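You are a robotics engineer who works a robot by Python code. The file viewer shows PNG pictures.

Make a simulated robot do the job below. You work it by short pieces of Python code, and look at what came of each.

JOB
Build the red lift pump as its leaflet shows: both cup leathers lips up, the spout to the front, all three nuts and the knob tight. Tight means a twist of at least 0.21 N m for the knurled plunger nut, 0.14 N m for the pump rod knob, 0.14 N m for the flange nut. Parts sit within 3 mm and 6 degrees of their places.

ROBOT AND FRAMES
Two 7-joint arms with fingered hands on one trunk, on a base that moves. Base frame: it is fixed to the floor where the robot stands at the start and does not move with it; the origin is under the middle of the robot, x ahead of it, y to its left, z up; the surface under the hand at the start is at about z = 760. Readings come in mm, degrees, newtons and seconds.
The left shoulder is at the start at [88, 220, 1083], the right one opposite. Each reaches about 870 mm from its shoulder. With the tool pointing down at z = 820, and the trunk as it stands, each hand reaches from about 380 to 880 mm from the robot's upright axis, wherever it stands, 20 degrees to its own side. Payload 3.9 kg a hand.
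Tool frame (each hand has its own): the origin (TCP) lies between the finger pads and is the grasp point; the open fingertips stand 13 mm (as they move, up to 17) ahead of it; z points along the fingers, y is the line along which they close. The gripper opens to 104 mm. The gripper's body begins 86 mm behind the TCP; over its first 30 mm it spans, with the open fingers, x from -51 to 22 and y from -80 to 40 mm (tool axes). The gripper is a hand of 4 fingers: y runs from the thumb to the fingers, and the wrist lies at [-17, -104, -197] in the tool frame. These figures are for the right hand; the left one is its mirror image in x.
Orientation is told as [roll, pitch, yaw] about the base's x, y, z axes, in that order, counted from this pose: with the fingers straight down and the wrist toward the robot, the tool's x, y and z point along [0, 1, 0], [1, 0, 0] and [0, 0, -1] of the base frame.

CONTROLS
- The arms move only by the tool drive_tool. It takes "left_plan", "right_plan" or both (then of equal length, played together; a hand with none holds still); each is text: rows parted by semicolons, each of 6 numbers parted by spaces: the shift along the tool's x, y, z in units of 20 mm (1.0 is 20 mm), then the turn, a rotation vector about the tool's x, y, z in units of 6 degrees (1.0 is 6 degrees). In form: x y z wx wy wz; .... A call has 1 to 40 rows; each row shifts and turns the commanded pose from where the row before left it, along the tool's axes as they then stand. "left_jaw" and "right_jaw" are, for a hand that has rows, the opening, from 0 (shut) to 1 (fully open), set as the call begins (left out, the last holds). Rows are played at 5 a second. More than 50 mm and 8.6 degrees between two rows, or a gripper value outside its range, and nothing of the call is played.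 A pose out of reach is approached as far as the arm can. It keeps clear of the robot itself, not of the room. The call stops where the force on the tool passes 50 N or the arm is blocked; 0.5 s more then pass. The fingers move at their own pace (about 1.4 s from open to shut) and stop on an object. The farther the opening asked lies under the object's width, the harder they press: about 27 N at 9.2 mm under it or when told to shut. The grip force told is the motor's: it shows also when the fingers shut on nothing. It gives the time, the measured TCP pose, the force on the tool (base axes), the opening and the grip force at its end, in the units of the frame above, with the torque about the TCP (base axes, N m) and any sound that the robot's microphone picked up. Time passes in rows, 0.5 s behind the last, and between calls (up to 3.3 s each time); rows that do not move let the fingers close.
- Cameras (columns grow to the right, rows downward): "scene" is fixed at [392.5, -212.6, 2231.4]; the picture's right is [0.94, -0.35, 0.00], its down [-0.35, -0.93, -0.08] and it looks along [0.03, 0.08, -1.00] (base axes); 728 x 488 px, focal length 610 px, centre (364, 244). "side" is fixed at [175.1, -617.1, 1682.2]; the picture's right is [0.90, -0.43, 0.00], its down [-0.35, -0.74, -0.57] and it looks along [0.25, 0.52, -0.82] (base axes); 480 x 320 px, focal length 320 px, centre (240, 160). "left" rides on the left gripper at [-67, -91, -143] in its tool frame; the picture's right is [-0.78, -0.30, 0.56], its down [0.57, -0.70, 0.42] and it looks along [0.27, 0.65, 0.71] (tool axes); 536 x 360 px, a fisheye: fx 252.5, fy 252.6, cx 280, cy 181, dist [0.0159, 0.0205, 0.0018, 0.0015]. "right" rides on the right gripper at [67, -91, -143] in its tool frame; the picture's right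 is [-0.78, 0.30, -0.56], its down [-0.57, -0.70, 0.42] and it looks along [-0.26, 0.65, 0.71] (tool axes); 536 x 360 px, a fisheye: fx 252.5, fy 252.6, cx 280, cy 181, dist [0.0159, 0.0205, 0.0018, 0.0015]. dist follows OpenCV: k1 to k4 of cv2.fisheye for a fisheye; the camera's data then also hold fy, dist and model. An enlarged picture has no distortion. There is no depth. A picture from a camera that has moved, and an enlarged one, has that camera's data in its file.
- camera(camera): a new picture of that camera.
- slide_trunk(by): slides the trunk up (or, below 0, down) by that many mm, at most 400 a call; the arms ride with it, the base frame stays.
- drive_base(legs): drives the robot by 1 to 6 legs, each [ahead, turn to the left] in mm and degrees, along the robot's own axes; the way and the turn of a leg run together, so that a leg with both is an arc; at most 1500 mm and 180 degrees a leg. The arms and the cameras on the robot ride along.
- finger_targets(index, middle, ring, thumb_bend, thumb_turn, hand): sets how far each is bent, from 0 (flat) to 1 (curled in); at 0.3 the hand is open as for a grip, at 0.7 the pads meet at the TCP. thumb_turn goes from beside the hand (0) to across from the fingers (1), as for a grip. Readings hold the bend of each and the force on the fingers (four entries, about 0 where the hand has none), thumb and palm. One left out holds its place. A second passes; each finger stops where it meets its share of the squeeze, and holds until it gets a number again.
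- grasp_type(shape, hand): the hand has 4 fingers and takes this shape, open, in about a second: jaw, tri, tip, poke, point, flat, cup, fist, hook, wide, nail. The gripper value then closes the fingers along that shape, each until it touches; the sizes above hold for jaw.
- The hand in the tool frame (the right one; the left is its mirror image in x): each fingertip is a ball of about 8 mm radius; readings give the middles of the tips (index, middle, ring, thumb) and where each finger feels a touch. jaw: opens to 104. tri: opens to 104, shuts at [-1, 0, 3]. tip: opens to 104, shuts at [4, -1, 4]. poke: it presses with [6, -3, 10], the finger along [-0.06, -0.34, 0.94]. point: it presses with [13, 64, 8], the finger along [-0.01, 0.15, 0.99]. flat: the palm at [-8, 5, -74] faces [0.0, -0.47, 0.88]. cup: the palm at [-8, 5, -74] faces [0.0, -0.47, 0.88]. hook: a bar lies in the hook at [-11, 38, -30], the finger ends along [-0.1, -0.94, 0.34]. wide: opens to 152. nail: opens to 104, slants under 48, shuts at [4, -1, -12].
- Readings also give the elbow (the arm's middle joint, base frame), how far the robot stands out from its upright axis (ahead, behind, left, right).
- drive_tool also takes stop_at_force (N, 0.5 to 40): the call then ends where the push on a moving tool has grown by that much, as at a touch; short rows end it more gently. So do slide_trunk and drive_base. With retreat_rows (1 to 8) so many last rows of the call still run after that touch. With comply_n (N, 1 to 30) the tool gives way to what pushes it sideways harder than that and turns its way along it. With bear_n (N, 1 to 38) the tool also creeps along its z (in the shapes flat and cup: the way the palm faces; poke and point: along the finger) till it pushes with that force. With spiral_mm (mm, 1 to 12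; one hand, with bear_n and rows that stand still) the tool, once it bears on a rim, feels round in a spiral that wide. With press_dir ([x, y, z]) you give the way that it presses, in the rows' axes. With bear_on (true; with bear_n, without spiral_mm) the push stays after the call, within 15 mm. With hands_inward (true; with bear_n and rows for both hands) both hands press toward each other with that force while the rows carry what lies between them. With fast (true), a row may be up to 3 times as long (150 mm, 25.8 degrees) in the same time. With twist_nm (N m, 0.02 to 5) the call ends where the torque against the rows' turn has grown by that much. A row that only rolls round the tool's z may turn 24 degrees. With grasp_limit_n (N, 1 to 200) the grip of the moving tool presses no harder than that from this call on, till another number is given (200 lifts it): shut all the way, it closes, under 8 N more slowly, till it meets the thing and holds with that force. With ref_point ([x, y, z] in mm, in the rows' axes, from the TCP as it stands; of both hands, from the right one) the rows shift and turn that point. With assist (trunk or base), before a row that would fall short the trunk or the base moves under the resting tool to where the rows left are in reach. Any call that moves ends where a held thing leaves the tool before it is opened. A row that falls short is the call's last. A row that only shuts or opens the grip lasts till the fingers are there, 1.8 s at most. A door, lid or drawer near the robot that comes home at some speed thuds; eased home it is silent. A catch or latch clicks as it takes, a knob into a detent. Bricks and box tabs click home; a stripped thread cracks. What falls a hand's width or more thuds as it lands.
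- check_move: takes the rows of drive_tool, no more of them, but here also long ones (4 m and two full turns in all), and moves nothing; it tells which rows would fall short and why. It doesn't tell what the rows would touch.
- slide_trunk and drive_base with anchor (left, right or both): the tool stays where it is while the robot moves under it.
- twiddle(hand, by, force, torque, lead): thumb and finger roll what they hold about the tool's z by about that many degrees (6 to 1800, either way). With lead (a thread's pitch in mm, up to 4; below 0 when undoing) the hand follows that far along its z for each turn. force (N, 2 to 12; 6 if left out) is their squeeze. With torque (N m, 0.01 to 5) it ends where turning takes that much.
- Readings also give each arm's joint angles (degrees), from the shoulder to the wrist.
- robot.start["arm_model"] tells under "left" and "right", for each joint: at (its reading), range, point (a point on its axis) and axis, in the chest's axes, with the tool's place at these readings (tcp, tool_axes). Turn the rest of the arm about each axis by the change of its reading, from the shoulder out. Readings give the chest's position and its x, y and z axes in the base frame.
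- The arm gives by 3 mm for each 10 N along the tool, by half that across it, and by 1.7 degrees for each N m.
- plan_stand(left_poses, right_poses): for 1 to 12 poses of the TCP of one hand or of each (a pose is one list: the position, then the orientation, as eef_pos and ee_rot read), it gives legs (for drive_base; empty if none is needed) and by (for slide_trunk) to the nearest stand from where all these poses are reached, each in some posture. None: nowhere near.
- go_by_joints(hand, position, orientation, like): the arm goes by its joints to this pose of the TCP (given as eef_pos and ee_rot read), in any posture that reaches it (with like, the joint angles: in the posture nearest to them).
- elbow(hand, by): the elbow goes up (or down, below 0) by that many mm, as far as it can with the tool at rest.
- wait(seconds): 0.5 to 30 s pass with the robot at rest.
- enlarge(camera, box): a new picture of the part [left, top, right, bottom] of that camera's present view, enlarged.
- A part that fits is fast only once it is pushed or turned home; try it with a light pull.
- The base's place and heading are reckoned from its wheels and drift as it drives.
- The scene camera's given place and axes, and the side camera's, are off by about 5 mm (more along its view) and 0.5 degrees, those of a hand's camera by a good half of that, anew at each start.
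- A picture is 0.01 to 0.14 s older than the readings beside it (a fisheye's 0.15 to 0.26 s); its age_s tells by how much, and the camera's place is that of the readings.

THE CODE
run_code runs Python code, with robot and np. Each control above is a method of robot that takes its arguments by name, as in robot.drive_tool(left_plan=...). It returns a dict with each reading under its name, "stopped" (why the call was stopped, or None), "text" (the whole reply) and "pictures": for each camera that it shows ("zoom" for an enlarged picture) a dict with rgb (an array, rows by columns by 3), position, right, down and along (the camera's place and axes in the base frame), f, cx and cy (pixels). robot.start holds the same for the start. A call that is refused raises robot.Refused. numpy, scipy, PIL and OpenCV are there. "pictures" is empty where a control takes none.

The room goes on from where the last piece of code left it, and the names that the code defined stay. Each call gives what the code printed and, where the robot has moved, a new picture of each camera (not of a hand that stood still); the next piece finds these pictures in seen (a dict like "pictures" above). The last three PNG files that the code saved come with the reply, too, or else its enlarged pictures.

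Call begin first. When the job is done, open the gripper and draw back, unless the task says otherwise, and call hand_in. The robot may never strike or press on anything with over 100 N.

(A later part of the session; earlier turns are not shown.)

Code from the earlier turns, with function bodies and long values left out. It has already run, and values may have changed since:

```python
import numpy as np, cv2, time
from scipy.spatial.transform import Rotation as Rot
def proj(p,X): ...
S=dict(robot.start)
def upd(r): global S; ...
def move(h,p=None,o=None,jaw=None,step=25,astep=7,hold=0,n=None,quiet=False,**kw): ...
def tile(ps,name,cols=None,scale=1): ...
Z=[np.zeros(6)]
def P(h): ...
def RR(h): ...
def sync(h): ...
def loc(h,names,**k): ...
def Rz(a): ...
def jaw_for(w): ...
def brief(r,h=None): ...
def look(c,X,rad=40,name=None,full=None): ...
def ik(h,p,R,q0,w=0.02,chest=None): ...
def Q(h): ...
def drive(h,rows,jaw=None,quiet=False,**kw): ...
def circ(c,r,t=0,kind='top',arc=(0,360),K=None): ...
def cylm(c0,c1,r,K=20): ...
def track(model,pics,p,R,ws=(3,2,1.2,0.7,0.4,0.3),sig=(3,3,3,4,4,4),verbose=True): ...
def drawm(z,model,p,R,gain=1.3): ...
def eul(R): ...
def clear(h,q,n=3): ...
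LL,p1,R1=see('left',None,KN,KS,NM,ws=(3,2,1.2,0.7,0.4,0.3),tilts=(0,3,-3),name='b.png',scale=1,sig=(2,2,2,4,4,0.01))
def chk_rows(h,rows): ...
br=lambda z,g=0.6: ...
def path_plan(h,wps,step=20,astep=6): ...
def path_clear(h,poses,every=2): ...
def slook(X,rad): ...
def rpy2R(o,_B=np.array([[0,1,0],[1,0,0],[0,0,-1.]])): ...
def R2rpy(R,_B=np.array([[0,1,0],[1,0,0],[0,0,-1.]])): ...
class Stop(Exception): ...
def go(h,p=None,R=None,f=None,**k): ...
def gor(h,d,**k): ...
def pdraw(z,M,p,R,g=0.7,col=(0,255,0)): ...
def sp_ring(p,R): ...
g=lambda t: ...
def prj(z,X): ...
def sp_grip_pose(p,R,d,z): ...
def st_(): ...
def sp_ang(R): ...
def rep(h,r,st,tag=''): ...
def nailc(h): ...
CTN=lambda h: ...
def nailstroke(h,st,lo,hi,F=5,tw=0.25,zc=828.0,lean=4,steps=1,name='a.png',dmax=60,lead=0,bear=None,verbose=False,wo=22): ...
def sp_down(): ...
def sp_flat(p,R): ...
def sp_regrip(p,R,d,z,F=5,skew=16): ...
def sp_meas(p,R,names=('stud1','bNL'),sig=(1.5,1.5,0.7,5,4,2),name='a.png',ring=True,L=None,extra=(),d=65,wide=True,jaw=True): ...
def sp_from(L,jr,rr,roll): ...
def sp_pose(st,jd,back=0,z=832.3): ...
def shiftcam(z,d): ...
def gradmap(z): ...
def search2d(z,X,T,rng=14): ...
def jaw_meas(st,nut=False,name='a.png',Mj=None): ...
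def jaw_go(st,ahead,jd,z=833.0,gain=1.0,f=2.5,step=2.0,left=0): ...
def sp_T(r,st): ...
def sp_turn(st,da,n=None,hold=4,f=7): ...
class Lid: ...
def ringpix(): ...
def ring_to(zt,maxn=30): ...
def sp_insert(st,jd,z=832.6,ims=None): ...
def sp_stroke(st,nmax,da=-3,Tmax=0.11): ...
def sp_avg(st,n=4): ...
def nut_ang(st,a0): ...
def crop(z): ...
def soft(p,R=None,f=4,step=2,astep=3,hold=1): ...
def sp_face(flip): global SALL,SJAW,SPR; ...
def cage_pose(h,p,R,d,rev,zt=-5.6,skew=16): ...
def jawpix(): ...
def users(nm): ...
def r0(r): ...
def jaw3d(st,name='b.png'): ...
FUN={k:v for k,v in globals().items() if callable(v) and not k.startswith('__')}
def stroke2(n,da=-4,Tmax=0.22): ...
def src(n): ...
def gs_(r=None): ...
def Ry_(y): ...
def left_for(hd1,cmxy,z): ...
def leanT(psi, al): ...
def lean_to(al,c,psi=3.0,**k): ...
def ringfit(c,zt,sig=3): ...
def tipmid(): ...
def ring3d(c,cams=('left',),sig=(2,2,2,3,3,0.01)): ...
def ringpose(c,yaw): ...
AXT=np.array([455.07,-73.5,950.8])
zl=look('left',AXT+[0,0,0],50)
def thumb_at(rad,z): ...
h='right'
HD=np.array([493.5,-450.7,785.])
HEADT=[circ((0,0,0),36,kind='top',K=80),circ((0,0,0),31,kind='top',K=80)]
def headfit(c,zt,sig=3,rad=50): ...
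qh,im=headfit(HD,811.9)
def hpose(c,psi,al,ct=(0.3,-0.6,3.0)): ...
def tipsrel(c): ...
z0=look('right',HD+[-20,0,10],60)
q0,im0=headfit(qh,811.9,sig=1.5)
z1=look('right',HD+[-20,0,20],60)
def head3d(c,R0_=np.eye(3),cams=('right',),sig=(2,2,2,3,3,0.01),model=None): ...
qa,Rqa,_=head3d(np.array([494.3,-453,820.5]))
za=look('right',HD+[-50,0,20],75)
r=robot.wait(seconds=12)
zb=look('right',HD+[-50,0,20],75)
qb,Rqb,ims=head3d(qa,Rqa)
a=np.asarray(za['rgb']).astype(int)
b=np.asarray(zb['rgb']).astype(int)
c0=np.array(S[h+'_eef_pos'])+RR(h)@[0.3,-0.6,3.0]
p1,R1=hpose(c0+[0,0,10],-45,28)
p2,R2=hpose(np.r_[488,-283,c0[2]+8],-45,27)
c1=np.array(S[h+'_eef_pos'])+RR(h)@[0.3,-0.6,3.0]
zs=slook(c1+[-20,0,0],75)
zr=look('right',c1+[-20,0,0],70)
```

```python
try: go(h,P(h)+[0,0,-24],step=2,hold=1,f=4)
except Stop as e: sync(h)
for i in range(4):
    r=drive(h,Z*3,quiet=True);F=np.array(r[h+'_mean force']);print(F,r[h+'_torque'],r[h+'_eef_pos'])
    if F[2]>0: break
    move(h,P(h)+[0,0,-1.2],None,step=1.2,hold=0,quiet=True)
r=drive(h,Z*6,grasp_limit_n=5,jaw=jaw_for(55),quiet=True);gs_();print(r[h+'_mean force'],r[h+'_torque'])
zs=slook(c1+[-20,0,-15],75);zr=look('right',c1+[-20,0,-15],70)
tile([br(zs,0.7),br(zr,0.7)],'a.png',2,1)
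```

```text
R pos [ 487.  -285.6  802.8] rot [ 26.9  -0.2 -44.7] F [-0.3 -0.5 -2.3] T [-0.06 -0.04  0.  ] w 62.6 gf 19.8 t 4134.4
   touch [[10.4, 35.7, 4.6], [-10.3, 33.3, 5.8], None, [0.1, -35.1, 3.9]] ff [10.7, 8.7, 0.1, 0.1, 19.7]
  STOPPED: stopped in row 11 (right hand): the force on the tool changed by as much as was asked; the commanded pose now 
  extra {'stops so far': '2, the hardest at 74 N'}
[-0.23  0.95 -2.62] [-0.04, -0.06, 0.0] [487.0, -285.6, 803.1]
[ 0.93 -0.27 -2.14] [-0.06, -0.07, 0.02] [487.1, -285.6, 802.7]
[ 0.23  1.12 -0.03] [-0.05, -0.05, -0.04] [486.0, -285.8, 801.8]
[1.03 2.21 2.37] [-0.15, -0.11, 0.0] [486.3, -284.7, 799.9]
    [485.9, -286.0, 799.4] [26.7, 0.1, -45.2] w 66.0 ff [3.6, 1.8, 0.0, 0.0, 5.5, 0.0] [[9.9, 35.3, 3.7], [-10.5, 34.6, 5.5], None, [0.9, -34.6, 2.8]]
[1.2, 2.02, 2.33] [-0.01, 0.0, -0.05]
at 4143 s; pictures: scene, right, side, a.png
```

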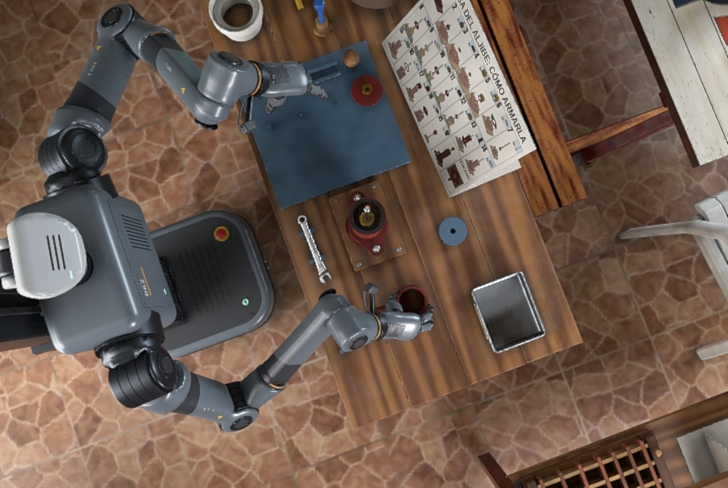

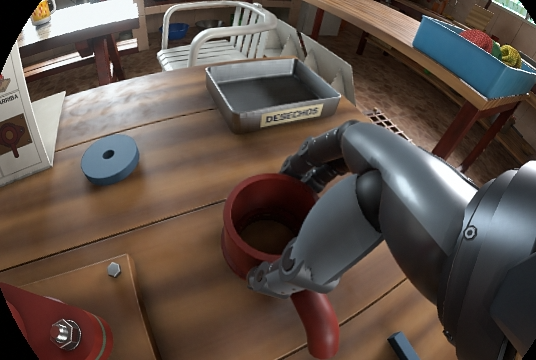

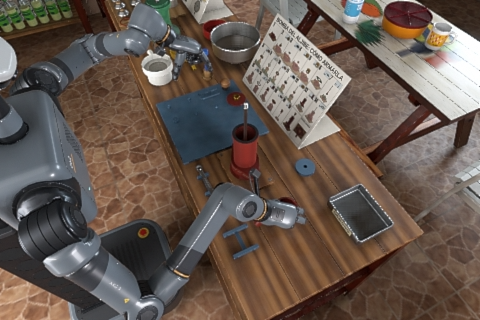

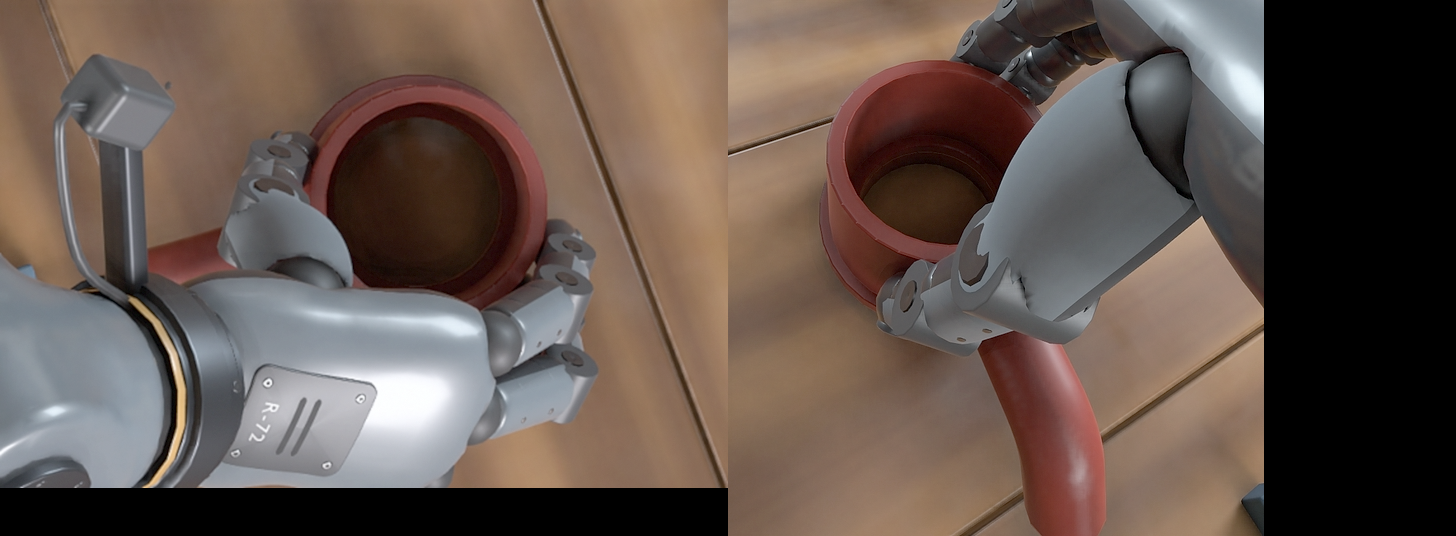

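```python
r=drive(h,Z*3,jaw=jaw_for(76),grasp_limit_n=200,quiet=True);r=drive(h,Z*4,jaw=jaw_for(94),quiet=True);gs_()
gor(h,(0,0,50),step=6,hold=0,f=4)
cH=np.array([490,-283,811.9])
wps=[hpose(cH+[-10,-40,90],-20,30),hpose(cH+[10,-60,90],45,34)]
rows,poses=path_plan(h,wps,15,6);path_clear(h,poses,3);print(chk_rows(h,rows).split('\n')[0])
r=drive(h,rows+Z,quiet=True);brief(r,h)
qh,im=headfit(cH,811.9,sig=4);qh,im=headfit(qh,811.9)
zs=slook(qh+[-35,0,-10],80);zr=look('right',qh+[-30,0,-20],75)
tile([im,br(zs,0.7),br(zr,0.7)],'a.png',2,1)
```

```text
[486.3, -285.9, 799.5] [26.7, 0.0, -45.0] w 93.7 ff [0.0, 0.0, 0.0, 0.1, 0.0, 0.0] [[10.1, 36.0, 4.1], [-10.6, 33.9, 5.1], None, [0.8, -34.6, 2.9]]
R pos [ 488.  -286.4  847.7] rot [ 26.9   0.1 -45.1] F [-0.5  0.5  0.4] T [ 0.   -0.02  0.01] w 93.7 gf 0.1 t 4149.4
  extra {'stops so far': '2, the hardest at 74 N'}
0 [ 14.  33.  -6. 118.  16. -84.  71.] 0.0 [(102, 'palm', 'head'), (113, 'palm', 'spout')]
3 [ 14.  38.   4. 117.  37. -82.  54.] 0.0 [(120, 'palm', 'head'), (129, 'palm', 'spout')]
6 [ 19.  40.  10. 109.  56. -82.  34.] 0.0 [(127, 'palm', 'head'), (138, 'palm', 'spout')]
9 [ 26.  42.  11.  95.  71. -88.  14.] 0.0 [(126, 'palm', 'head'), (143, 'palm', 'spout')]
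12 [ 38.  44.   8.  77.  80. -97.  -6.] 0.0 [(127, 'palm', 'head'), (145, 'neck', 'head')]
15 [  54.   43.    2.   51.   83. -107.  -27.] 0.0 [(131, 'palm', 'head'), (143, 'neck', 'head')]
every row is in reach
R pos [ 502.  -343.4  903. ] rot [33.8 -0.2 45.3] F [0.8 0.7 0.2] T [-0.03 -0.03 -0.01] w 93.7 gf 0.0 t 4153.1
  extra {'stops so far': '2, the hardest at 74 N'}
head top [ 490.68 -282.09  811.89] 102
head top [ 490.69 -282.09  811.89] 104
at 4154 s; pictures: scene, right, side, a.png
```

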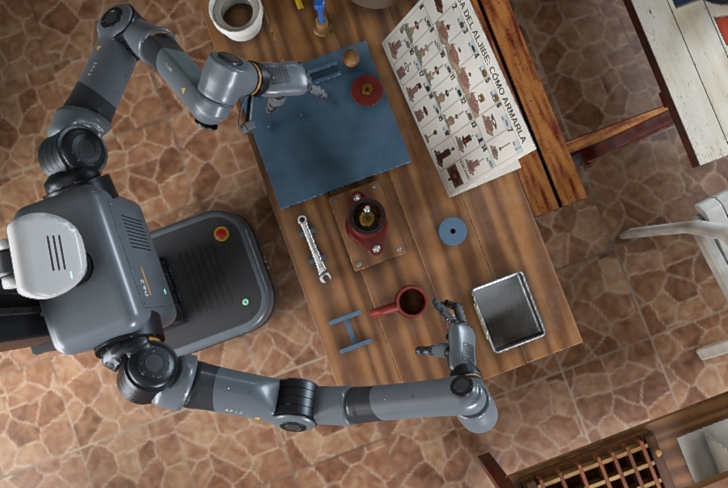

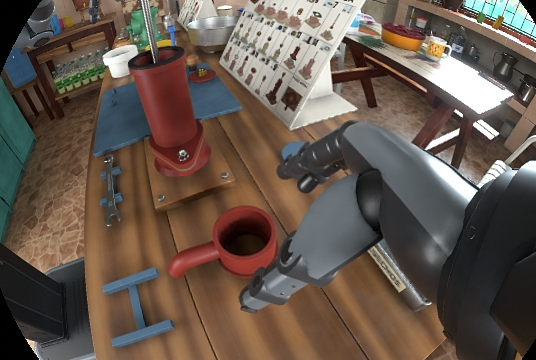

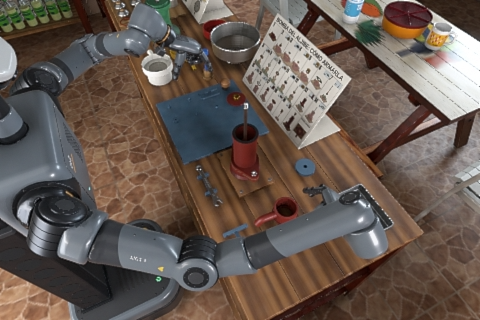

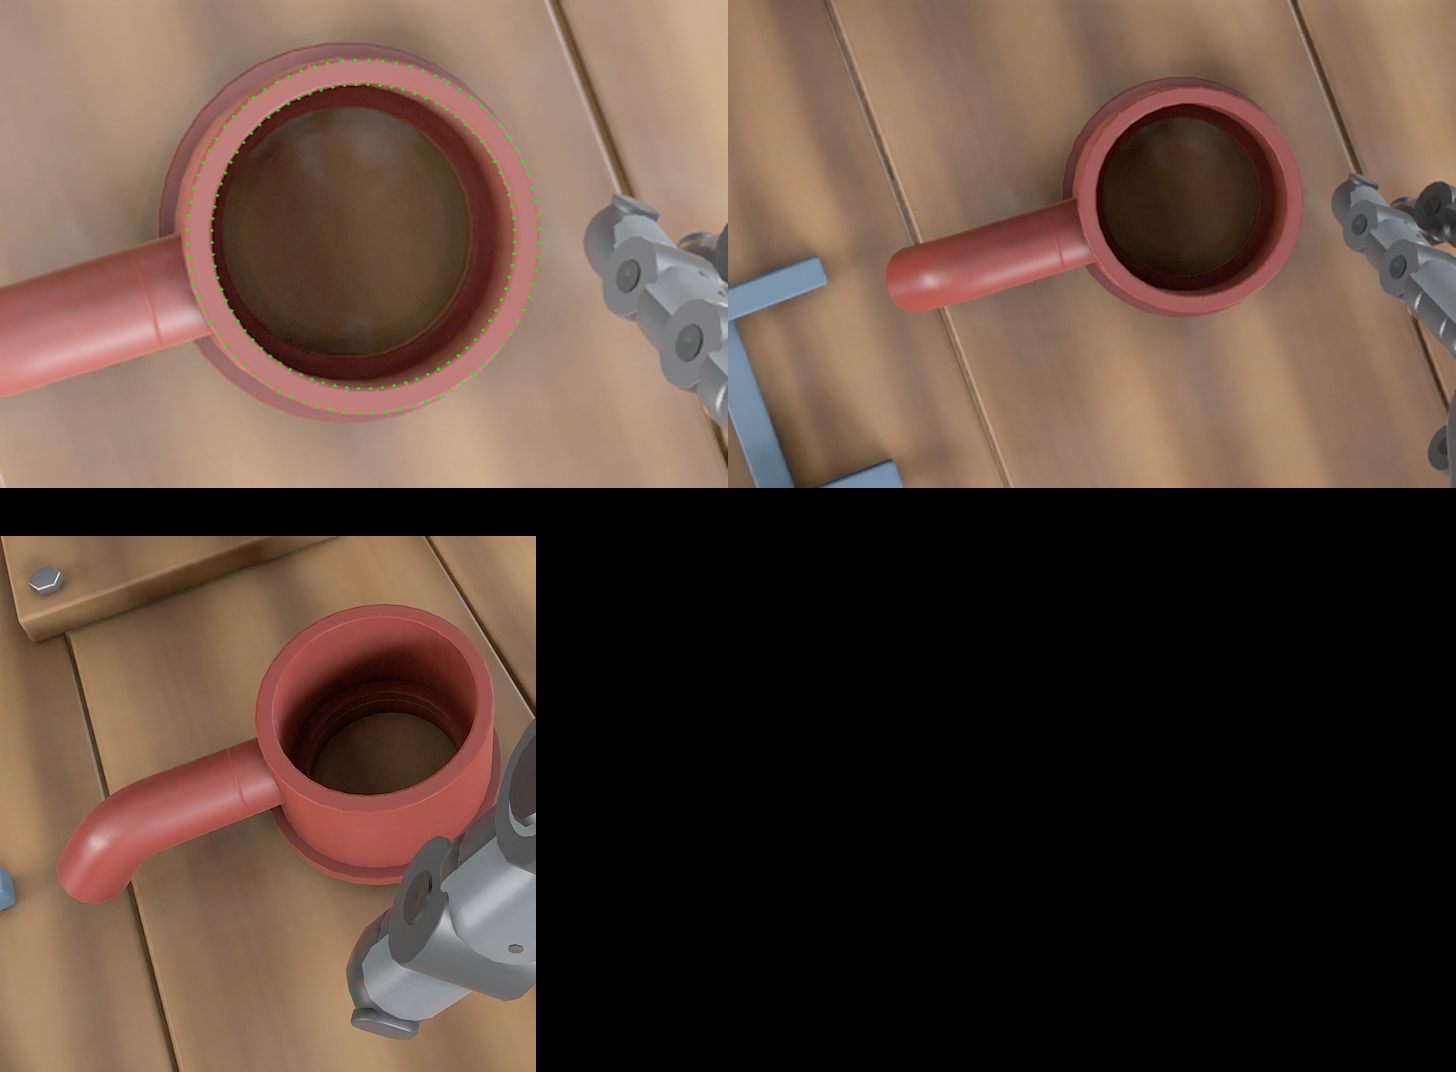

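```python
L=loc('right',['bNR','stud2','bNL','stud1']);print(L.p,S['right_eef_pos'],L.n)
zr=L.look(qh+[-25,0,-22],68);zs=slook(qh+[-30,0,-10],70)
qq,Rq=track(HEADT,[zr,zs],qh,np.eye(3),sig=(1,1,2,0.01,0.01,0.01),verbose=False);print(qq,LASTINL)
def scanc(r_list,z_list,kind,arc,pics,base):
    out=[]
    for r_ in r_list:
        for z_ in z_list:
            q,_=track([circ((0,0,z_),r_,kind=kind,arc=arc,K=50)],pics,base,np.eye(3),sig=(0.01,0.01,0.01,0.01,0.01,0.01),ws=(0.35,),verbose=False);out.append((LASTINL,r_,z_))
    out.sort(reverse=True);print(out[:6])
scanc(np.arange(38,41.1,0.5),np.arange(-48,-38,1.),'top',(150,330),[zr,zs],qq)
scanc(np.arange(24,28.1,0.5),np.arange(-55,-40,1.),'top',(-60,160),[zr,zs],qq)
out=[]
for zs_ in np.arange(-20,-8,1.5):
    for rs in (9.5,10,10.5,11):
        q,R_=track([cylm((-40,0,zs_),(-70,0,zs_),rs)],[zr,zs],qq,Rz(-5),sig=(0.01,0.01,0.01,0.01,0.01,3),ws=(1.5,0.8,0.4,0.3),verbose=False);out.append((LASTINL,zs_,rs,round(np.degrees(np.arctan2(R_[1,0],R_[0,0])),1)))
out.sort(reverse=True);print(out[:6])
tile([drawm(br(zr,0.6),HEADT,qq,Rq),drawm(br(zs,0.6),HEADT,qq,Rq)],'a.png',2,1.1)
```

```text
loc right [ 502.75 -344.35  903.97] [33.62 -0.24 45.07] corr [ 1.1  -1.45  0.9 ] {'bNR': (0.11, 0.7), 'stud2': (0.09, 0.8), 'bNL': (0.07, 0.5)}
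[ 502.75 -344.35  903.97] [502.1, -343.6, 902.9] ['bNR', 'stud2', 'bNL']
[ 490.71 -282.19  812.17] 222
[(46, np.float64(40.0), np.float64(-45.0)), (33, np.float64(40.0), np.float64(-46.0)), (31, np.float64(40.0), np.float64(-43.0)), (31, np.float64(39.5), np.float64(-39.0)), (31, np.float64(39.5), np.float64(-41.0)), (31, np.float64(39.5), np.float64(-46.0))]
[(69, np.float64(26.5), np.float64(-41.0)), (60, np.float64(26.5), np.float64(-43.0)), (60, np.float64(26.5), np.float64(-44.0)), (59, np.float64(27.5), np.float64(-47.0)), (59, np.float64(26.5), np.float64(-42.0)), (58, np.float64(27.0), np.float64(-47.0))]
[(61, np.float64(-18.5), 11, np.float64(-3.6)), (44, np.float64(-17.0), 9.5, np.float64(-5.0)), (43, np.float64(-12.5), 9.5, np.float64(-5.2)), (41, np.float64(-14.0), 9.5, np.float64(-5.1)), (41, np.float64(-15.5), 11, np.float64(-3.7)), (39, np.float64(-12.5), 10, np.float64(-4.6))]
at 4154 s; pictures: a.png
```

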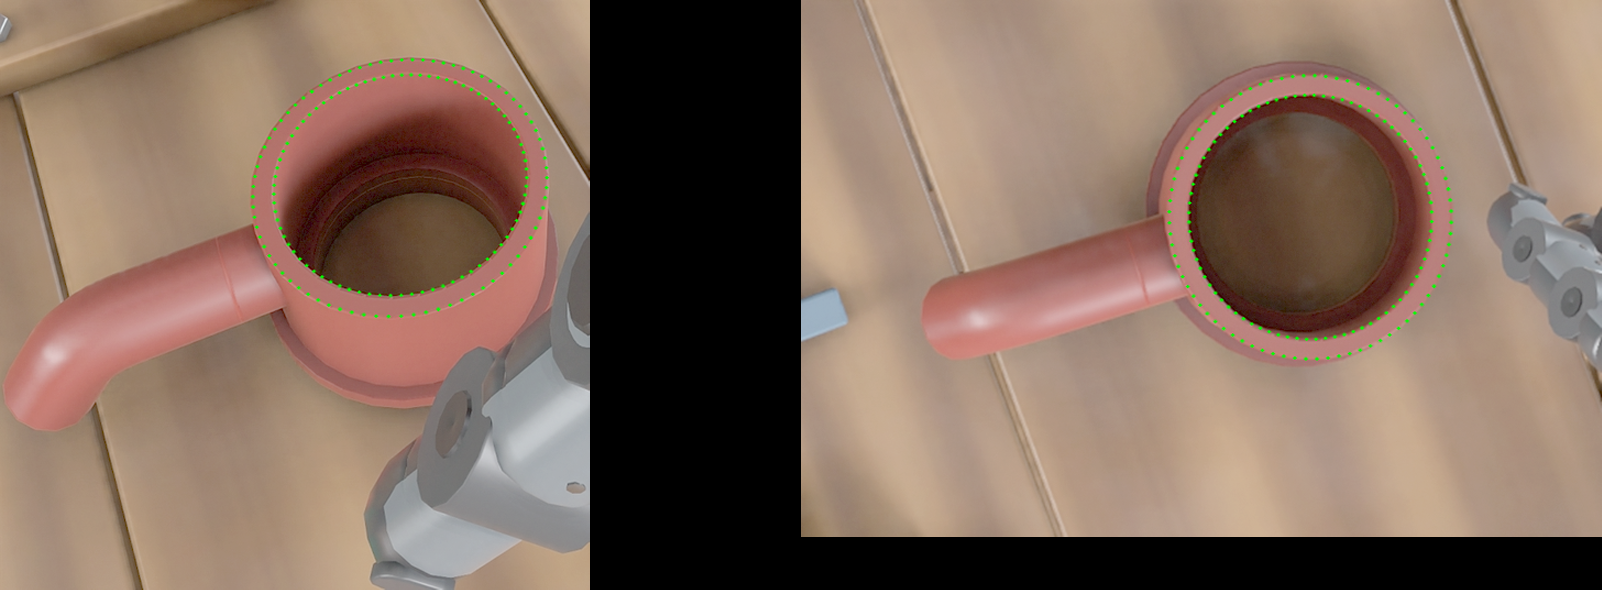

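```python
SPM=[cylm((-42,0,-17.8),(-72,0,-20.0),10.9)]
HEADM=HEADT+[circ((0,0,-41),26.5,kind='top',K=60)]+SPM
q_,R_=track(HEADM,[zr,zs],qq,Rz(-4),sig=(0.3,0.3,0.3,0.01,0.01,3),verbose=False);print(q_,eul(R_),LASTINL)
im1=drawm(br(zr,0.6),HEADM,q_,R_);im2=drawm(br(zs,0.6),HEADM,q_,R_);RH0=R_;qh=q_
r=robot.grasp_type(shape='jaw',hand=h);upd(r);sync(h)
r=drive(h,Z*6,jaw=jaw_for(96),grasp_limit_n=200,quiet=True)
off=5*np.array([np.cos(np.radians(131)),np.sin(np.radians(131)),0])
ph,Rh_=hpose(np.r_[qh[:2],799]+off,41,33)
wps=[(ph+[0,0,60],Rh_),(ph,Rh_),(ph+[0,0,150],Rh_),hpose((480,-230,1140),44,33),hpose((455,-74,1140),45,33),hpose((455,-74,985),45,33)]
rows,poses=path_plan(h,wps,35,8);path_clear(h,poses,3);print(chk_rows(h,rows).split('\n')[0])
go(h,ph+[0,0,50],Rh_,step=12,hold=1,f=5)
try:
    go(h,ph+[0,0,15],Rh_,step=5,hold=0,f=3);go(h,ph,Rh_,step=2.5,hold=2,f=3)
except Stop as e: sync(h);print(e)
r=drive(h,Z*4,jaw=jaw_for(82),grasp_limit_n=200,quiet=True)
tipsrel(qh);gs_()
zr2=look('right',qh+[-20,0,-15],60);zs2=slook(qh+[-25,0,-10],80)
tile([im1,im2,br(zr2,0.7),br(zs2,0.7)],'a.png',2,0.95)
```

```text
[ 490.64 -282.1   813.01] [ 0.01 -0.   -3.43] 329
0 [  48.   43.    1.   61.   86. -103.  -22.] 0.0 [(121, 'palm', 'head'), (128, 'neck', 'head')]
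3 [ 38.  38.   0.  72.  83. -95. -18.] 0.0 [(74, 'neck', 'head'), (80, 'palm', 'head')]
6 [ 39.  39.   1.  74.  84. -97. -15.] 0.0 [(103, 'neck', 'head'), (108, 'palm', 'head')]
9 [  46.   43.    3.   76.   87. -103.   -7.] 0.0 [(168, 'upper', 'table'), (184, 'fore', 'table')]
12 [  57.   44.    3.   75.   90. -109.    1.] 0.0 [(191, 'palm', 'rod'), (202, 'upper', 'table')]
15 [  71.   45.   -1.   68.   92. -113.    7.] 0.0 [(202, 'palm', 'rod'), (259, 'neck', 'rod')]
18 [  69.   39.   -4.   81.   92. -107.   18.] 0.0 [(133, 'palm', 'rod'), (184, 'neck', 'rod')]
21 [  65.   34.   -7.   89.   89. -102.   23.] 0.0 [(78, 'palm', 'rod'), (119, 'neck', 'rod')]
24 [ 53.  33.  -9.  95.  85. -96.  18.] 0.0 [(22, 'palm', 'rod'), (62, 'neck', 'rod')]
25 [ 49.  32. -10.  96.  84. -94.  16.] 0.0 [(22, 'palm', 'rod'), (56, 'neck', 'rod')]
every row is in reach
R pos [ 489.2 -278.   852.7] rot [33.2  0.  41.4] F [0.2 0.4 0.3] T [ 0.   -0.02  0.  ] w 93.7 gf 0.0 t 4159.8
  extra {'stops so far': '2, the hardest at 74 N'}
R pos [ 489.2 -279.   815.4] rot [33.1  0.3 40.9] F [-0.2  0.4 -0.2] T [0.   0.   0.02] w 93.7 gf 0.0 t 4161.7
  extra {'stops so far': '2, the hardest at 74 N'}
R pos [ 489.3 -278.2  801.8] rot [32.6  0.  40.8] F [-0.13  0.07  0.04] T [-0.04  0.03  0.02] w 93.7 gf 0.0 t 4163.5
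  extra {'stops so far': '2, the hardest at 74 N'}
tips r,az,z [(np.float64(52.4), 58, np.float64(804.3)), (np.float64(51.0), 36, np.float64(793.2)), (np.float64(56.2), 15, np.float64(783.3)), (np.float64(49.3), -145, np.float64(799.7))]
    [489.2, -278.3, 802.0] [32.6, -0.1, 40.8] w 80.9 ff [0.1, 0.0, 0.0, 0.0, 0.0, 0.0] [[10.1, 36.0, 4.1], [-10.6, 33.9, 5.1], None, [0.8, -34.6, 2.9]]
at 4166 s; pictures: scene, right, side, a.png
```

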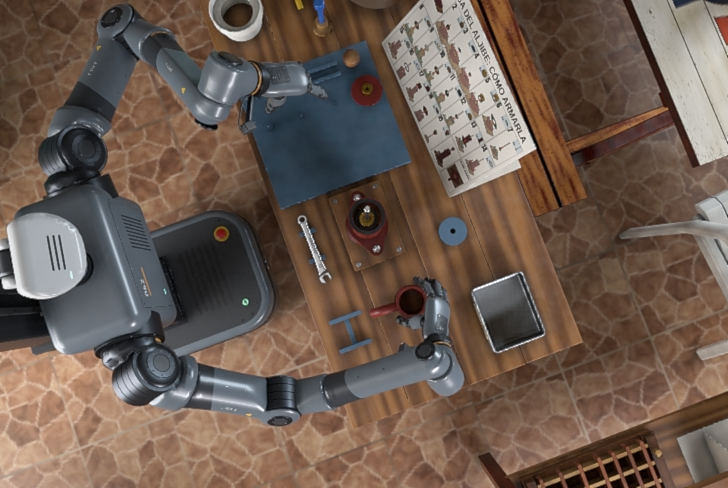

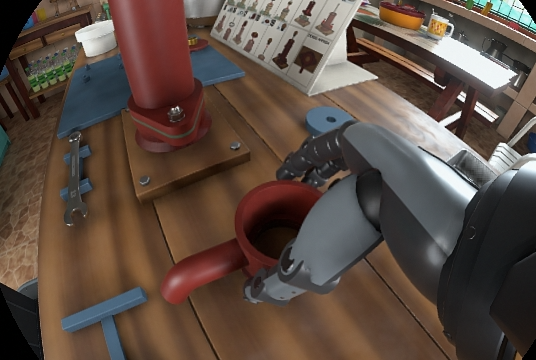

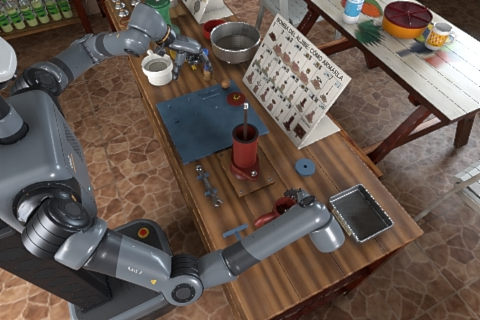

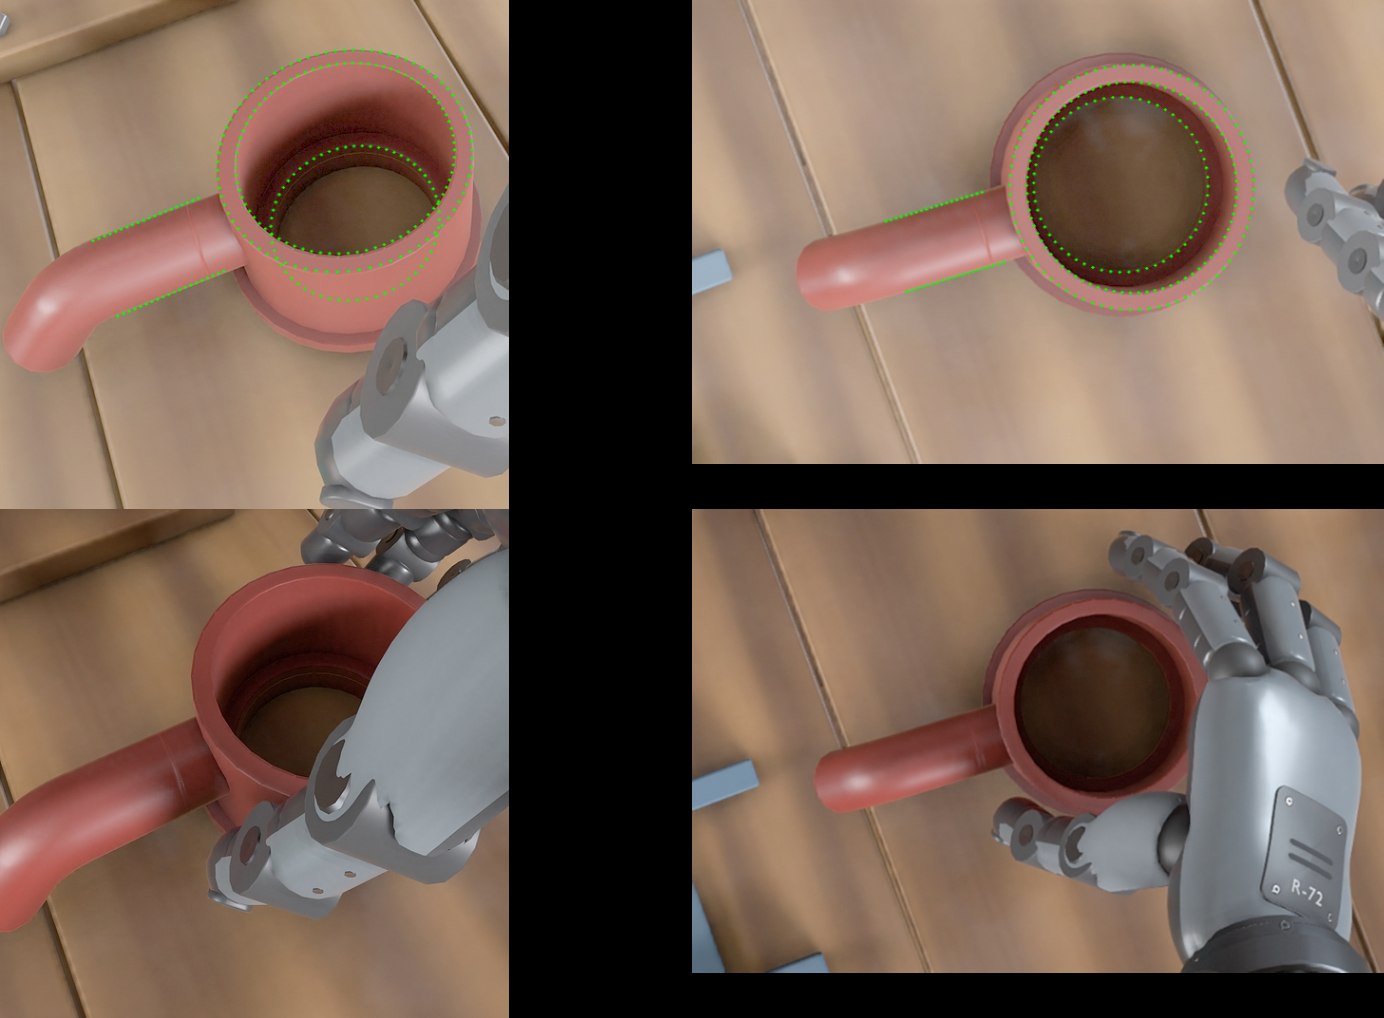

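```python
Rv=rpy2R([15,-48,-42]);pv=np.array([434,97,923.])
print('cam',pv+Rv@[-67,-91,-143],'along',Rv@[0.27,0.65,0.71],'right',Rv@[-0.78,-0.30,0.56])
def cam_pose(h_,cam,look_at,roll=0,up=np.array([0,0,1.]),offpix=(0,0)):
    m=np.array([-1,1,1.]) if h_=='right' else np.ones(3)
    al=np.array([0.27,0.65,0.71])*m;rt=np.array([-0.78,-0.30,0.56]) if h_=='left' else np.array([-0.78,0.30,-0.56])
    al/=np.linalg.norm(al);rt-=al*(rt@al);rt/=np.linalg.norm(rt);dn=np.cross(al,rt)
    A=np.array(look_at,float)-cam;A/=np.linalg.norm(A);Rr=np.cross(A,up);Rr/=np.linalg.norm(Rr);D=np.cross(A,Rr)
    B=Rot.from_rotvec(A*np.radians(roll)).as_matrix()@np.c_[Rr,D,A]
    B=B@Rot.from_euler('yx',[-offpix[0],offpix[1]],degrees=True).as_matrix()
    R=B@np.c_[rt,dn,al].T;return cam-R@(np.array([-67,-91,-143.])*m),R
for cam,roll,op in (((400,170,985),0,(25,0)),((400,170,985),-30,(25,0)),((420,170,985),30,(25,0)),((350,150,985),0,(25,-10))):
    p_,R_=cam_pose('left',np.array(cam,float),(455,-74,965),roll,offpix=op)
    q,e=ik('left',p_,R_,Q('left'));print(np.round(p_),np.round(R2rpy(R_)),np.round(q),round(e,1),clear('left',q,3),np.round(p_+R_@[-12,60,4]),np.round(p_+R_@[0,-60,0]))
```

```text
cam [253.97 122.21 936.2 ] along [ 0.96 -0.27  0.07] right [-0.15 -0.69 -0.72]
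[507.  31. 937.] [-49. -41. -31.] [ 29.  15.  -0.  95.  90. -62. -19.] 0.0 [(75, 'fore', 'table'), (103, 'upper', 'table'), (121, 'palm', 'cyl')] [536.   0. 981.] [469.  54. 897.]
[480.  27. 905.] [-70. -17. -18.] [ 23.  18.  -5. 100.  87. -60.  12.] 0.0 [(64, 'fore', 'table'), (98, 'neck', 'table'), (99, 'wrist', 'table')] [529.   3. 932.] [425.  45. 887.]
[524.  20. 978.] [ -9. -57. -69.] [ 38.  12.   5.  88.  94. -71. -49.] 0.0 [(88, 'upper', 'table'), (91, 'fore', 'table'), (127, 'palm', 'cyl')] [ 524.  -16. 1027.] [512.  51. 928.]
[480.  47. 910.] [-40. -34. -24.] [ 20.  32. -14. 113.  74. -44.   4.] 0.0 [(100, 'fore', 'table'), (118, 'palm', 'cyl'), (127, 'neck', 'table')] [518.  17. 947.] [435.  67. 876.]
at 4166 s; pictures: none, as the robot has not moved
```

```python
h='left'
r=drive(h,Z*6,jaw=jaw_for(20),grasp_limit_n=200,quiet=True)
pv2=pv+[0,15,30]
rows,poses=path_plan(h,[(pv2+[-20,60,20],Rv),(pv2,Rv)],20,6);path_clear(h,poses,3);print(chk_rows(h,rows))
r=drive(h,rows+Z,quiet=True);brief(r,h)
h='right'
LL=loc('left',['stud1','bNL','bFL','bNR'])
zl=LL.look(AXT+[0,0,10],60)
CYLT=[circ((0,0,950.8),39.9,kind='near',K=60),circ((0,0,944.8),39.9,kind='near',K=60),circ((0,0,953.6),38.8,kind='top',K=90)]
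tile([drawm(br(zl,0.7),CYLT,np.r_[AXT[:2],0],np.eye(3))],'a.png',1,1.5)
```

```text
0 [ 37.  64. -17. 136.  54. -95.  55.] 0.0 [(221, 'upper', 'table'), (237, 'fore', 'table')]
3 [ 22.  60. -11. 142.  40. -80.  45.] 0.0 [(214, 'upper', 'table'), (230, 'fore', 'table')]
6 [ 16.  -5.   1. 142.  11. -90. -13.] 0.1 [(156, 'fore', 'table'), (156, 'upper', 'table')]
9 [ 13. -21.  11. 142.  25. -83. -40.] 6.6 [(162, 'fore', 'table'), (180, 'upper', 'table')]
12 [  5. -21.   3. 141.  28. -73. -45.] 0.0 [(160, 'fore', 'table'), (179, 'neck', 'table')]
14 [  2. -21.  -3. 138.  24. -67. -44.] 0.0 [(154, 'fore', 'table'), (164, 'palm', 'cyl')]
every row is in reach
left fingertips at the last pose, as now bent (base frame): [[440.0, 97.0, 961.0], [405.0, 136.0, 982.0], [407.0, 156.0, 988.0], [426.0, 120.0, 937.0]]
L pos [433.3 110.8 952.2] rot [ 14.8 -48.1 -41.9] F [ 1.  -0.3  0. ] T [-0.01  0.   -0.01] w 20.6 gf 0.0 t 4172.0
  extra {'stops so far': '2, the hardest at 74 N'}
Traceback (most recent call last):
  File "code552", line 7, in <module>
    LL=loc('left',['stud1','bNL','bFL','bNR'])
TypeError: 'tuple' object is not callable
at 4173 s; pictures: scene, left, side
```

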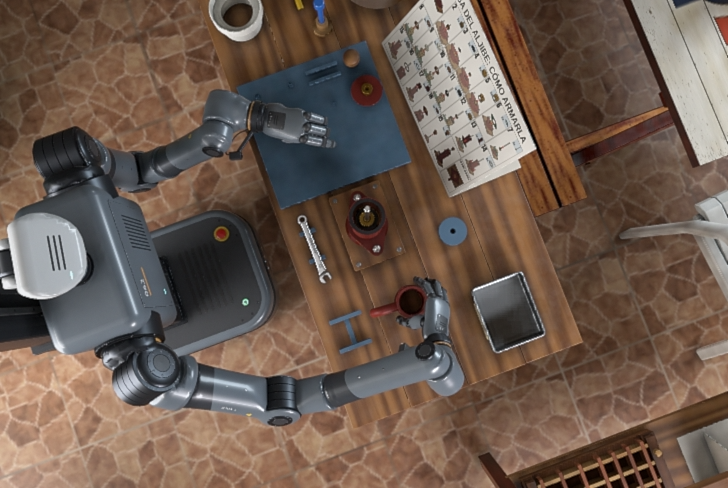

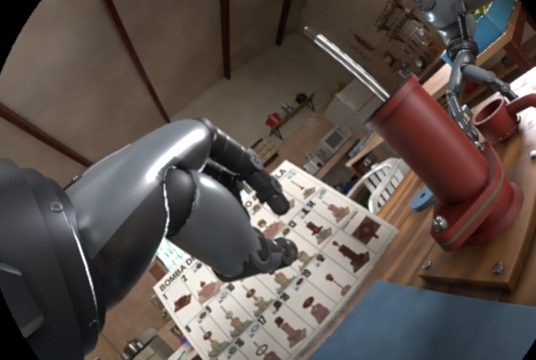

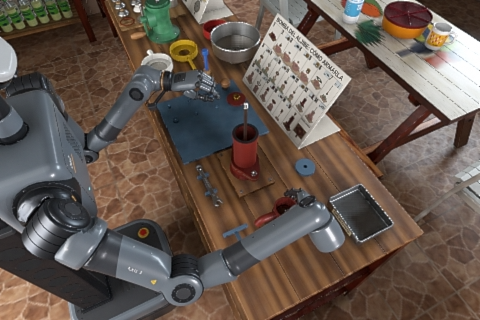

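```python
def fixfun():
    bad=[n for n,f in FUN.items() if not callable(globals().get(n))]
    for n in bad: globals()[n]=FUN[n]
    print('restored',bad)
    for n,f in list(globals().items()):
        if callable(f) and type(f).__name__=='function': FUN[n]=f
fixfun()
LL=loc('left',['stud1','bNL','bFL','bNR'])
zl=LL.look(AXT+[0,0,10],60)
CYLT=[circ((0,0,950.8),39.9,kind='near',K=60),circ((0,0,944.8),39.9,kind='near',K=60),circ((0,0,953.6),38.8,kind='top',K=90)]
tile([drawm(br(zl,0.7),CYLT,np.r_[AXT[:2],0],np.eye(3))],'a.png',1,1.5)
```

```text
restored ['cam', 'pl', 'side', 'yaw_now', 'tw']
loc left [433.59 111.05 951.99] [ 14.81 -48.05 -42.03] corr [ 0.76 -1.28 -0.54] {'stud1': (0.09, 1.0), 'bNL': (0.16, 0.6), 'bFL': (0.09, 0.4), 'bNR': (0.09, 0.8)}
at 4173 s; pictures: a.png
```

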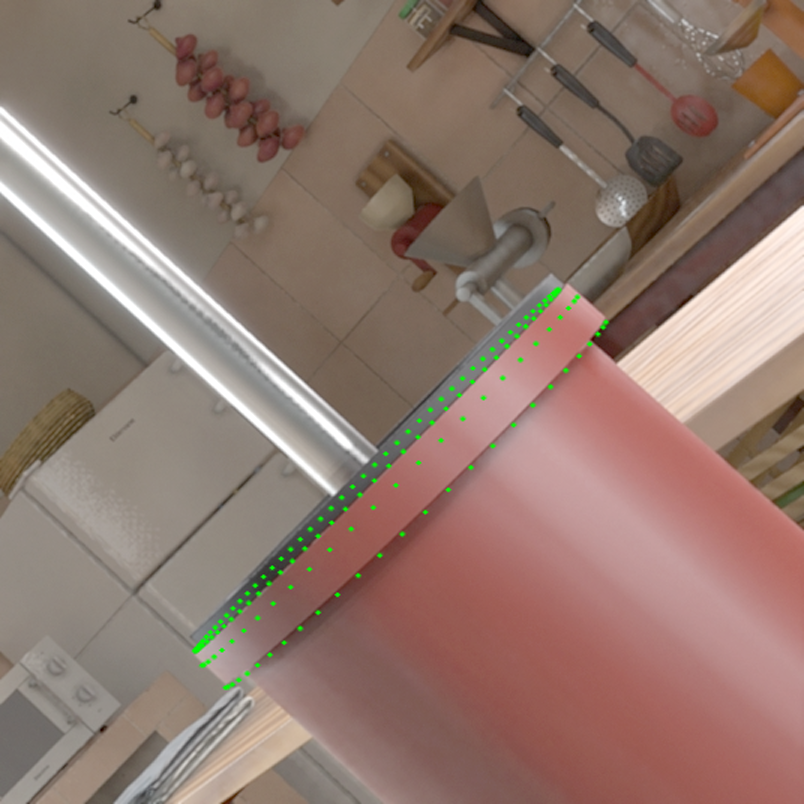

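```python
def upimg(z,img=None,X=None):
    im_=np.asarray(z['rgb'] if img is None else img).astype(np.uint8)
    rt,dn=np.array(z['right']),np.array(z['down']);H_,W_=im_.shape[:2]
    if X is None: v=np.array([rt[2],dn[2]])
    else:
        uv=proj(z,np.array([X,X+np.array([0,0,10.])]));v=np.array(uv[1])-np.array(uv[0])
    ang_=np.degrees(np.arctan2(v[0],-v[1]))
    return cv2.warpAffine(im_,cv2.getRotationMatrix2D((W_/2,H_/2),ang_,1.0),(W_,H_),flags=cv2.INTER_CUBIC)
h='right'
gor(h,(-0.9,-0.8,0),step=1.5,hold=1)
r=drive(h,Z*8,jaw=jaw_for(55),grasp_limit_n=24,quiet=True);gs_();tipsrel(qh);print(r[h+'_mean force'],r[h+'_torque'])
def headtrack(p,R,name=None,names=('bNR','stud2','bNL'),left=False,ws=(2.5,1.5,0.8,0.5,0.3),sig=(2,2,2,3,3,3)):
    L=loc('right',list(names),verbose=False) if names else None
    zs=slook(p+R@[-22,0,-10],64);zr=(L.look if L else (lambda X,r_:look('right',X,r_)))(p+R@[-20,0,-18],60)
    pics=[zs,zr]
    q,Rq=track(HEADM,pics,p,R,sig=sig,ws=ws,verbose=False)
    print('head top',np.round(q,2),'tilt',np.round(np.degrees(Rq[:2,2]),1),'yaw %.1f'%eul(Rq)[2],'foot',np.round(q+Rq@[0,0,-53],2),LASTINL)
    ims=[drawm(br(z,0.6),HEADM,q,Rq) for z in pics]
    if name: tile(ims,name,2,1)
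    return q,Rq,L,ims
q0,Rq0,L,_=headtrack(qh,RH0)
r=move(h,P(h)+[0,0,10],None,step=2.5,hold=3,quiet=True);gs_();print(r[h+'_mean force'],r[h+'_torque'],r['stopped'])
q1,Rq1,L,_=headtrack(q0+[0,0,9],Rq0)
r=robot.wait(seconds=10);upd(r);gs_()
q2,Rq2,L,_=headtrack(q1,Rq1,'a.png')
```

```text
R pos [ 488.7 -279.9  800.1] rot [32.6 -0.1 40.8] F [0.3 0.2 0.3] T [ 0.03 -0.03  0.  ] w 80.8 gf 0.0 t 4173.0
  extra {'stops so far': '2, the hardest at 74 N'}
    [488.5, -280.2, 800.1] [32.7, -0.1, 40.9] w 62.1 ff [11.2, 7.8, 2.5, 0.0, 20.6, 0.0] [[10.7, 35.1, 3.4], [-10.1, 37.4, 4.4], [-29.1, 30.5, 2.2], [-1.3, -34.4, 2.9]]
tips r,az,z [(np.float64(41.9), 60, np.float64(801.9)), (np.float64(41.9), 34, np.float64(791.4)), (np.float64(42.9), 6, np.float64(782.4)), (np.float64(40.8), -146, np.float64(797.7))]
[-0.3, -0.21, 0.29] [-0.06, 0.01, 0.01]
head top [ 491.25 -282.03  813.12] tilt [-0.3 -0.3] yaw -3.1 foot [ 491.53 -281.77  760.12] 276
    [489.2, -280.4, 811.1] [32.8, -0.5, 40.9] w 62.1 ff [10.8, 8.1, 3.1, 0.1, 21.0, 0.1] [[9.8, 35.6, 3.6], [-9.7, 37.2, 4.3], [-29.3, 31.1, 1.5], [-1.2, -33.8, 2.2]]
[-0.29, -0.08, -4.63] [0.04, -0.08, 0.03] None
head top [ 491.79 -282.14  822.71] tilt [-1.1 -0.3] yaw -3.0 foot [ 492.79 -281.89  769.72] 277
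    [489.3, -280.3, 811.0] [32.8, -0.5, 40.9] w 62.1 ff [10.8, 8.1, 2.3, 0.1, 20.2, 0.0] [[11.0, 35.8, 2.7], [-9.9, 36.8, 4.1], [-30.1, 31.0, 2.1], [0.5, -33.4, 2.9]]
head top [ 491.73 -281.96  822.76] tilt [-0.9 -0.2] yaw -3.3 foot [ 492.58 -281.77  769.77] 284
at 4189 s; pictures: scene, right, side, a.png
```

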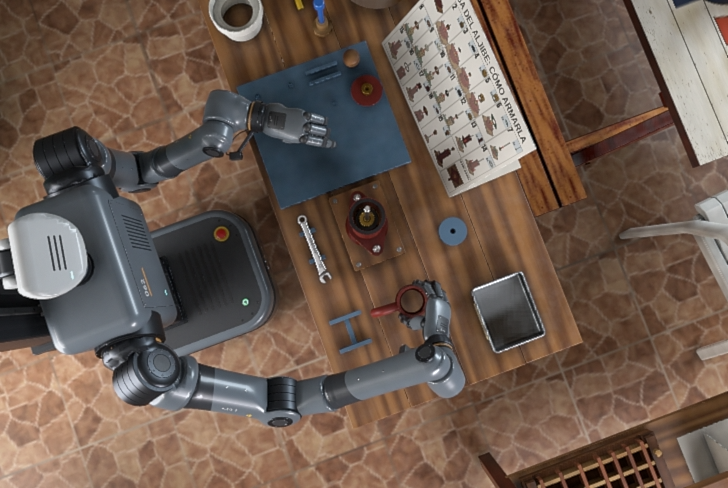

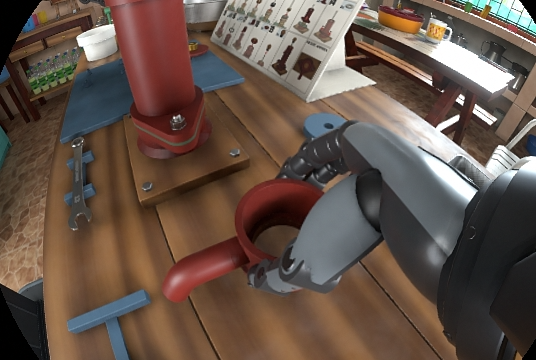

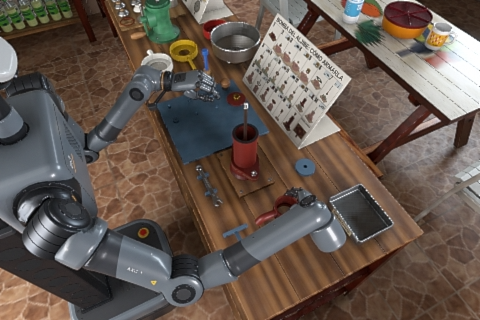

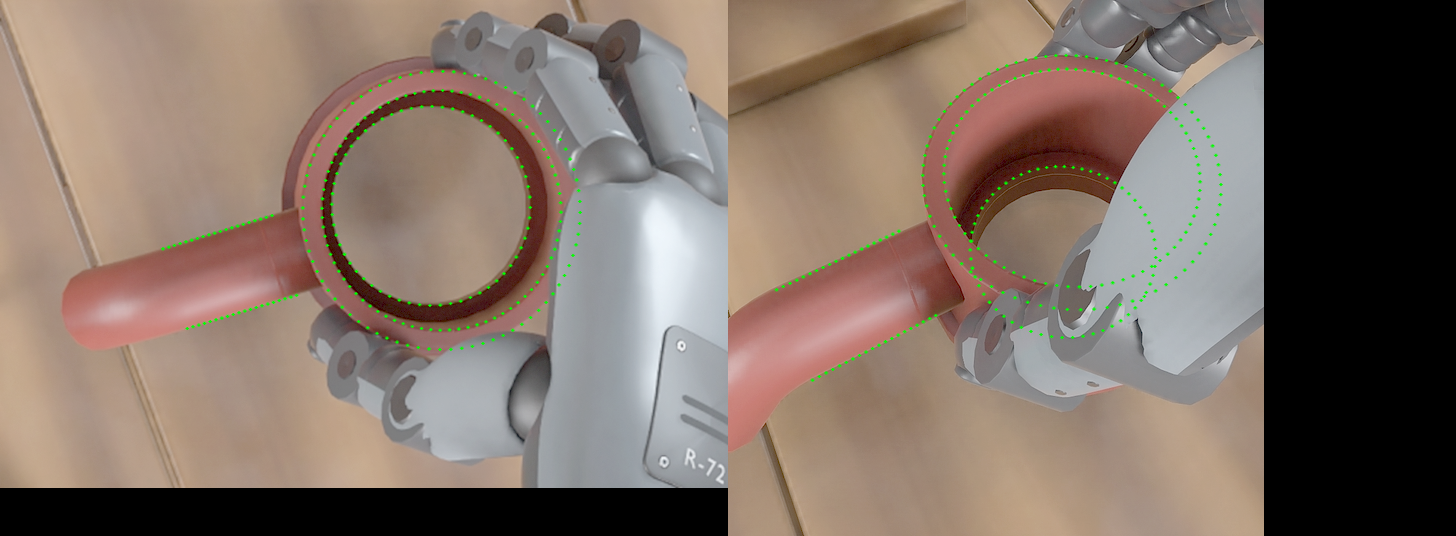

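```python
aH=RR(h).T@(q2-P(h));bH=RR(h).T@Rq2
def headpose(top,yaw=-0.1):
    Rh=Rz(yaw)@bH.T;return np.array(top,float)-Rh@aH,Rh
def headnow(): return P(h)+RR(h)@aH,RR(h)@bH
AXH=np.array([454.85,-74.0])
wps=[headpose((491,-282,960),-2),headpose((478,-225,1148)),headpose((AXH[0],AXH[1],1148))]
rows,poses=path_plan(h,wps,14,3);print(len(rows));path_clear(h,poses,6);print(chk_rows(h,rows).split('\n')[0])
r=drive(h,rows+Z,quiet=True);gs_();print(r['stopped'])
p_,R_=headnow()
q3,Rq3,L,ims=headtrack(p_,R_,names=None)
zl=look('left',np.r_[AXH,1090],80)
tile(ims+[upimg(br(zl,0.7),X=np.r_[AXH,1090])],'a.png',2,0.95)
```

```text
36
0 [ 37.  38.   0.  72.  82. -95. -19.] 0.0 [(67, 'neck', 'head'), (73, 'palm', 'head')]
6 [  43.   41.    2.   75.   85. -101.  -12.] 0.0 [(149, 'neck', 'head'), (150, 'palm', 'head')]
12 [  50.   43.    3.   76.   88. -106.   -4.] 0.0 [(178, 'upper', 'table'), (191, 'palm', 'cyl')]
18 [  58.   43.    3.   76.   90. -110.    3.] 0.0 [(184, 'palm', 'rod'), (206, 'upper', 'table')]
24 [  69.   44.    0.   72.   93. -113.    9.] 0.0 [(191, 'palm', 'rod'), (249, 'upper', 'table')]
30 [  67.   39.   -3.   83.   92. -108.   19.] 0.0 [(130, 'palm', 'rod'), (183, 'neck', 'rod')]
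35 [  68.   34.   -7.   88.   89. -104.   25.] 0.0 [(98, 'palm', 'rod'), (138, 'neck', 'rod')]
every row is in reach
    [455.0, -71.5, 1139.1] [33.4, 0.6, 44.0] w 61.7 ff [10.7, 7.7, 2.5, 0.0, 19.0, 0.1] [[9.8, 34.2, 3.3], [-9.9, 37.2, 3.7], [-30.0, 30.9, 2.2], [1.0, -34.9, 1.7]]
None
head top [ 458.14  -71.73 1149.96] tilt [1.5 0.4] yaw 0.9 foot [ 456.8   -72.09 1096.98] 208
at 4197 s; pictures: scene, right, side, a.png
```

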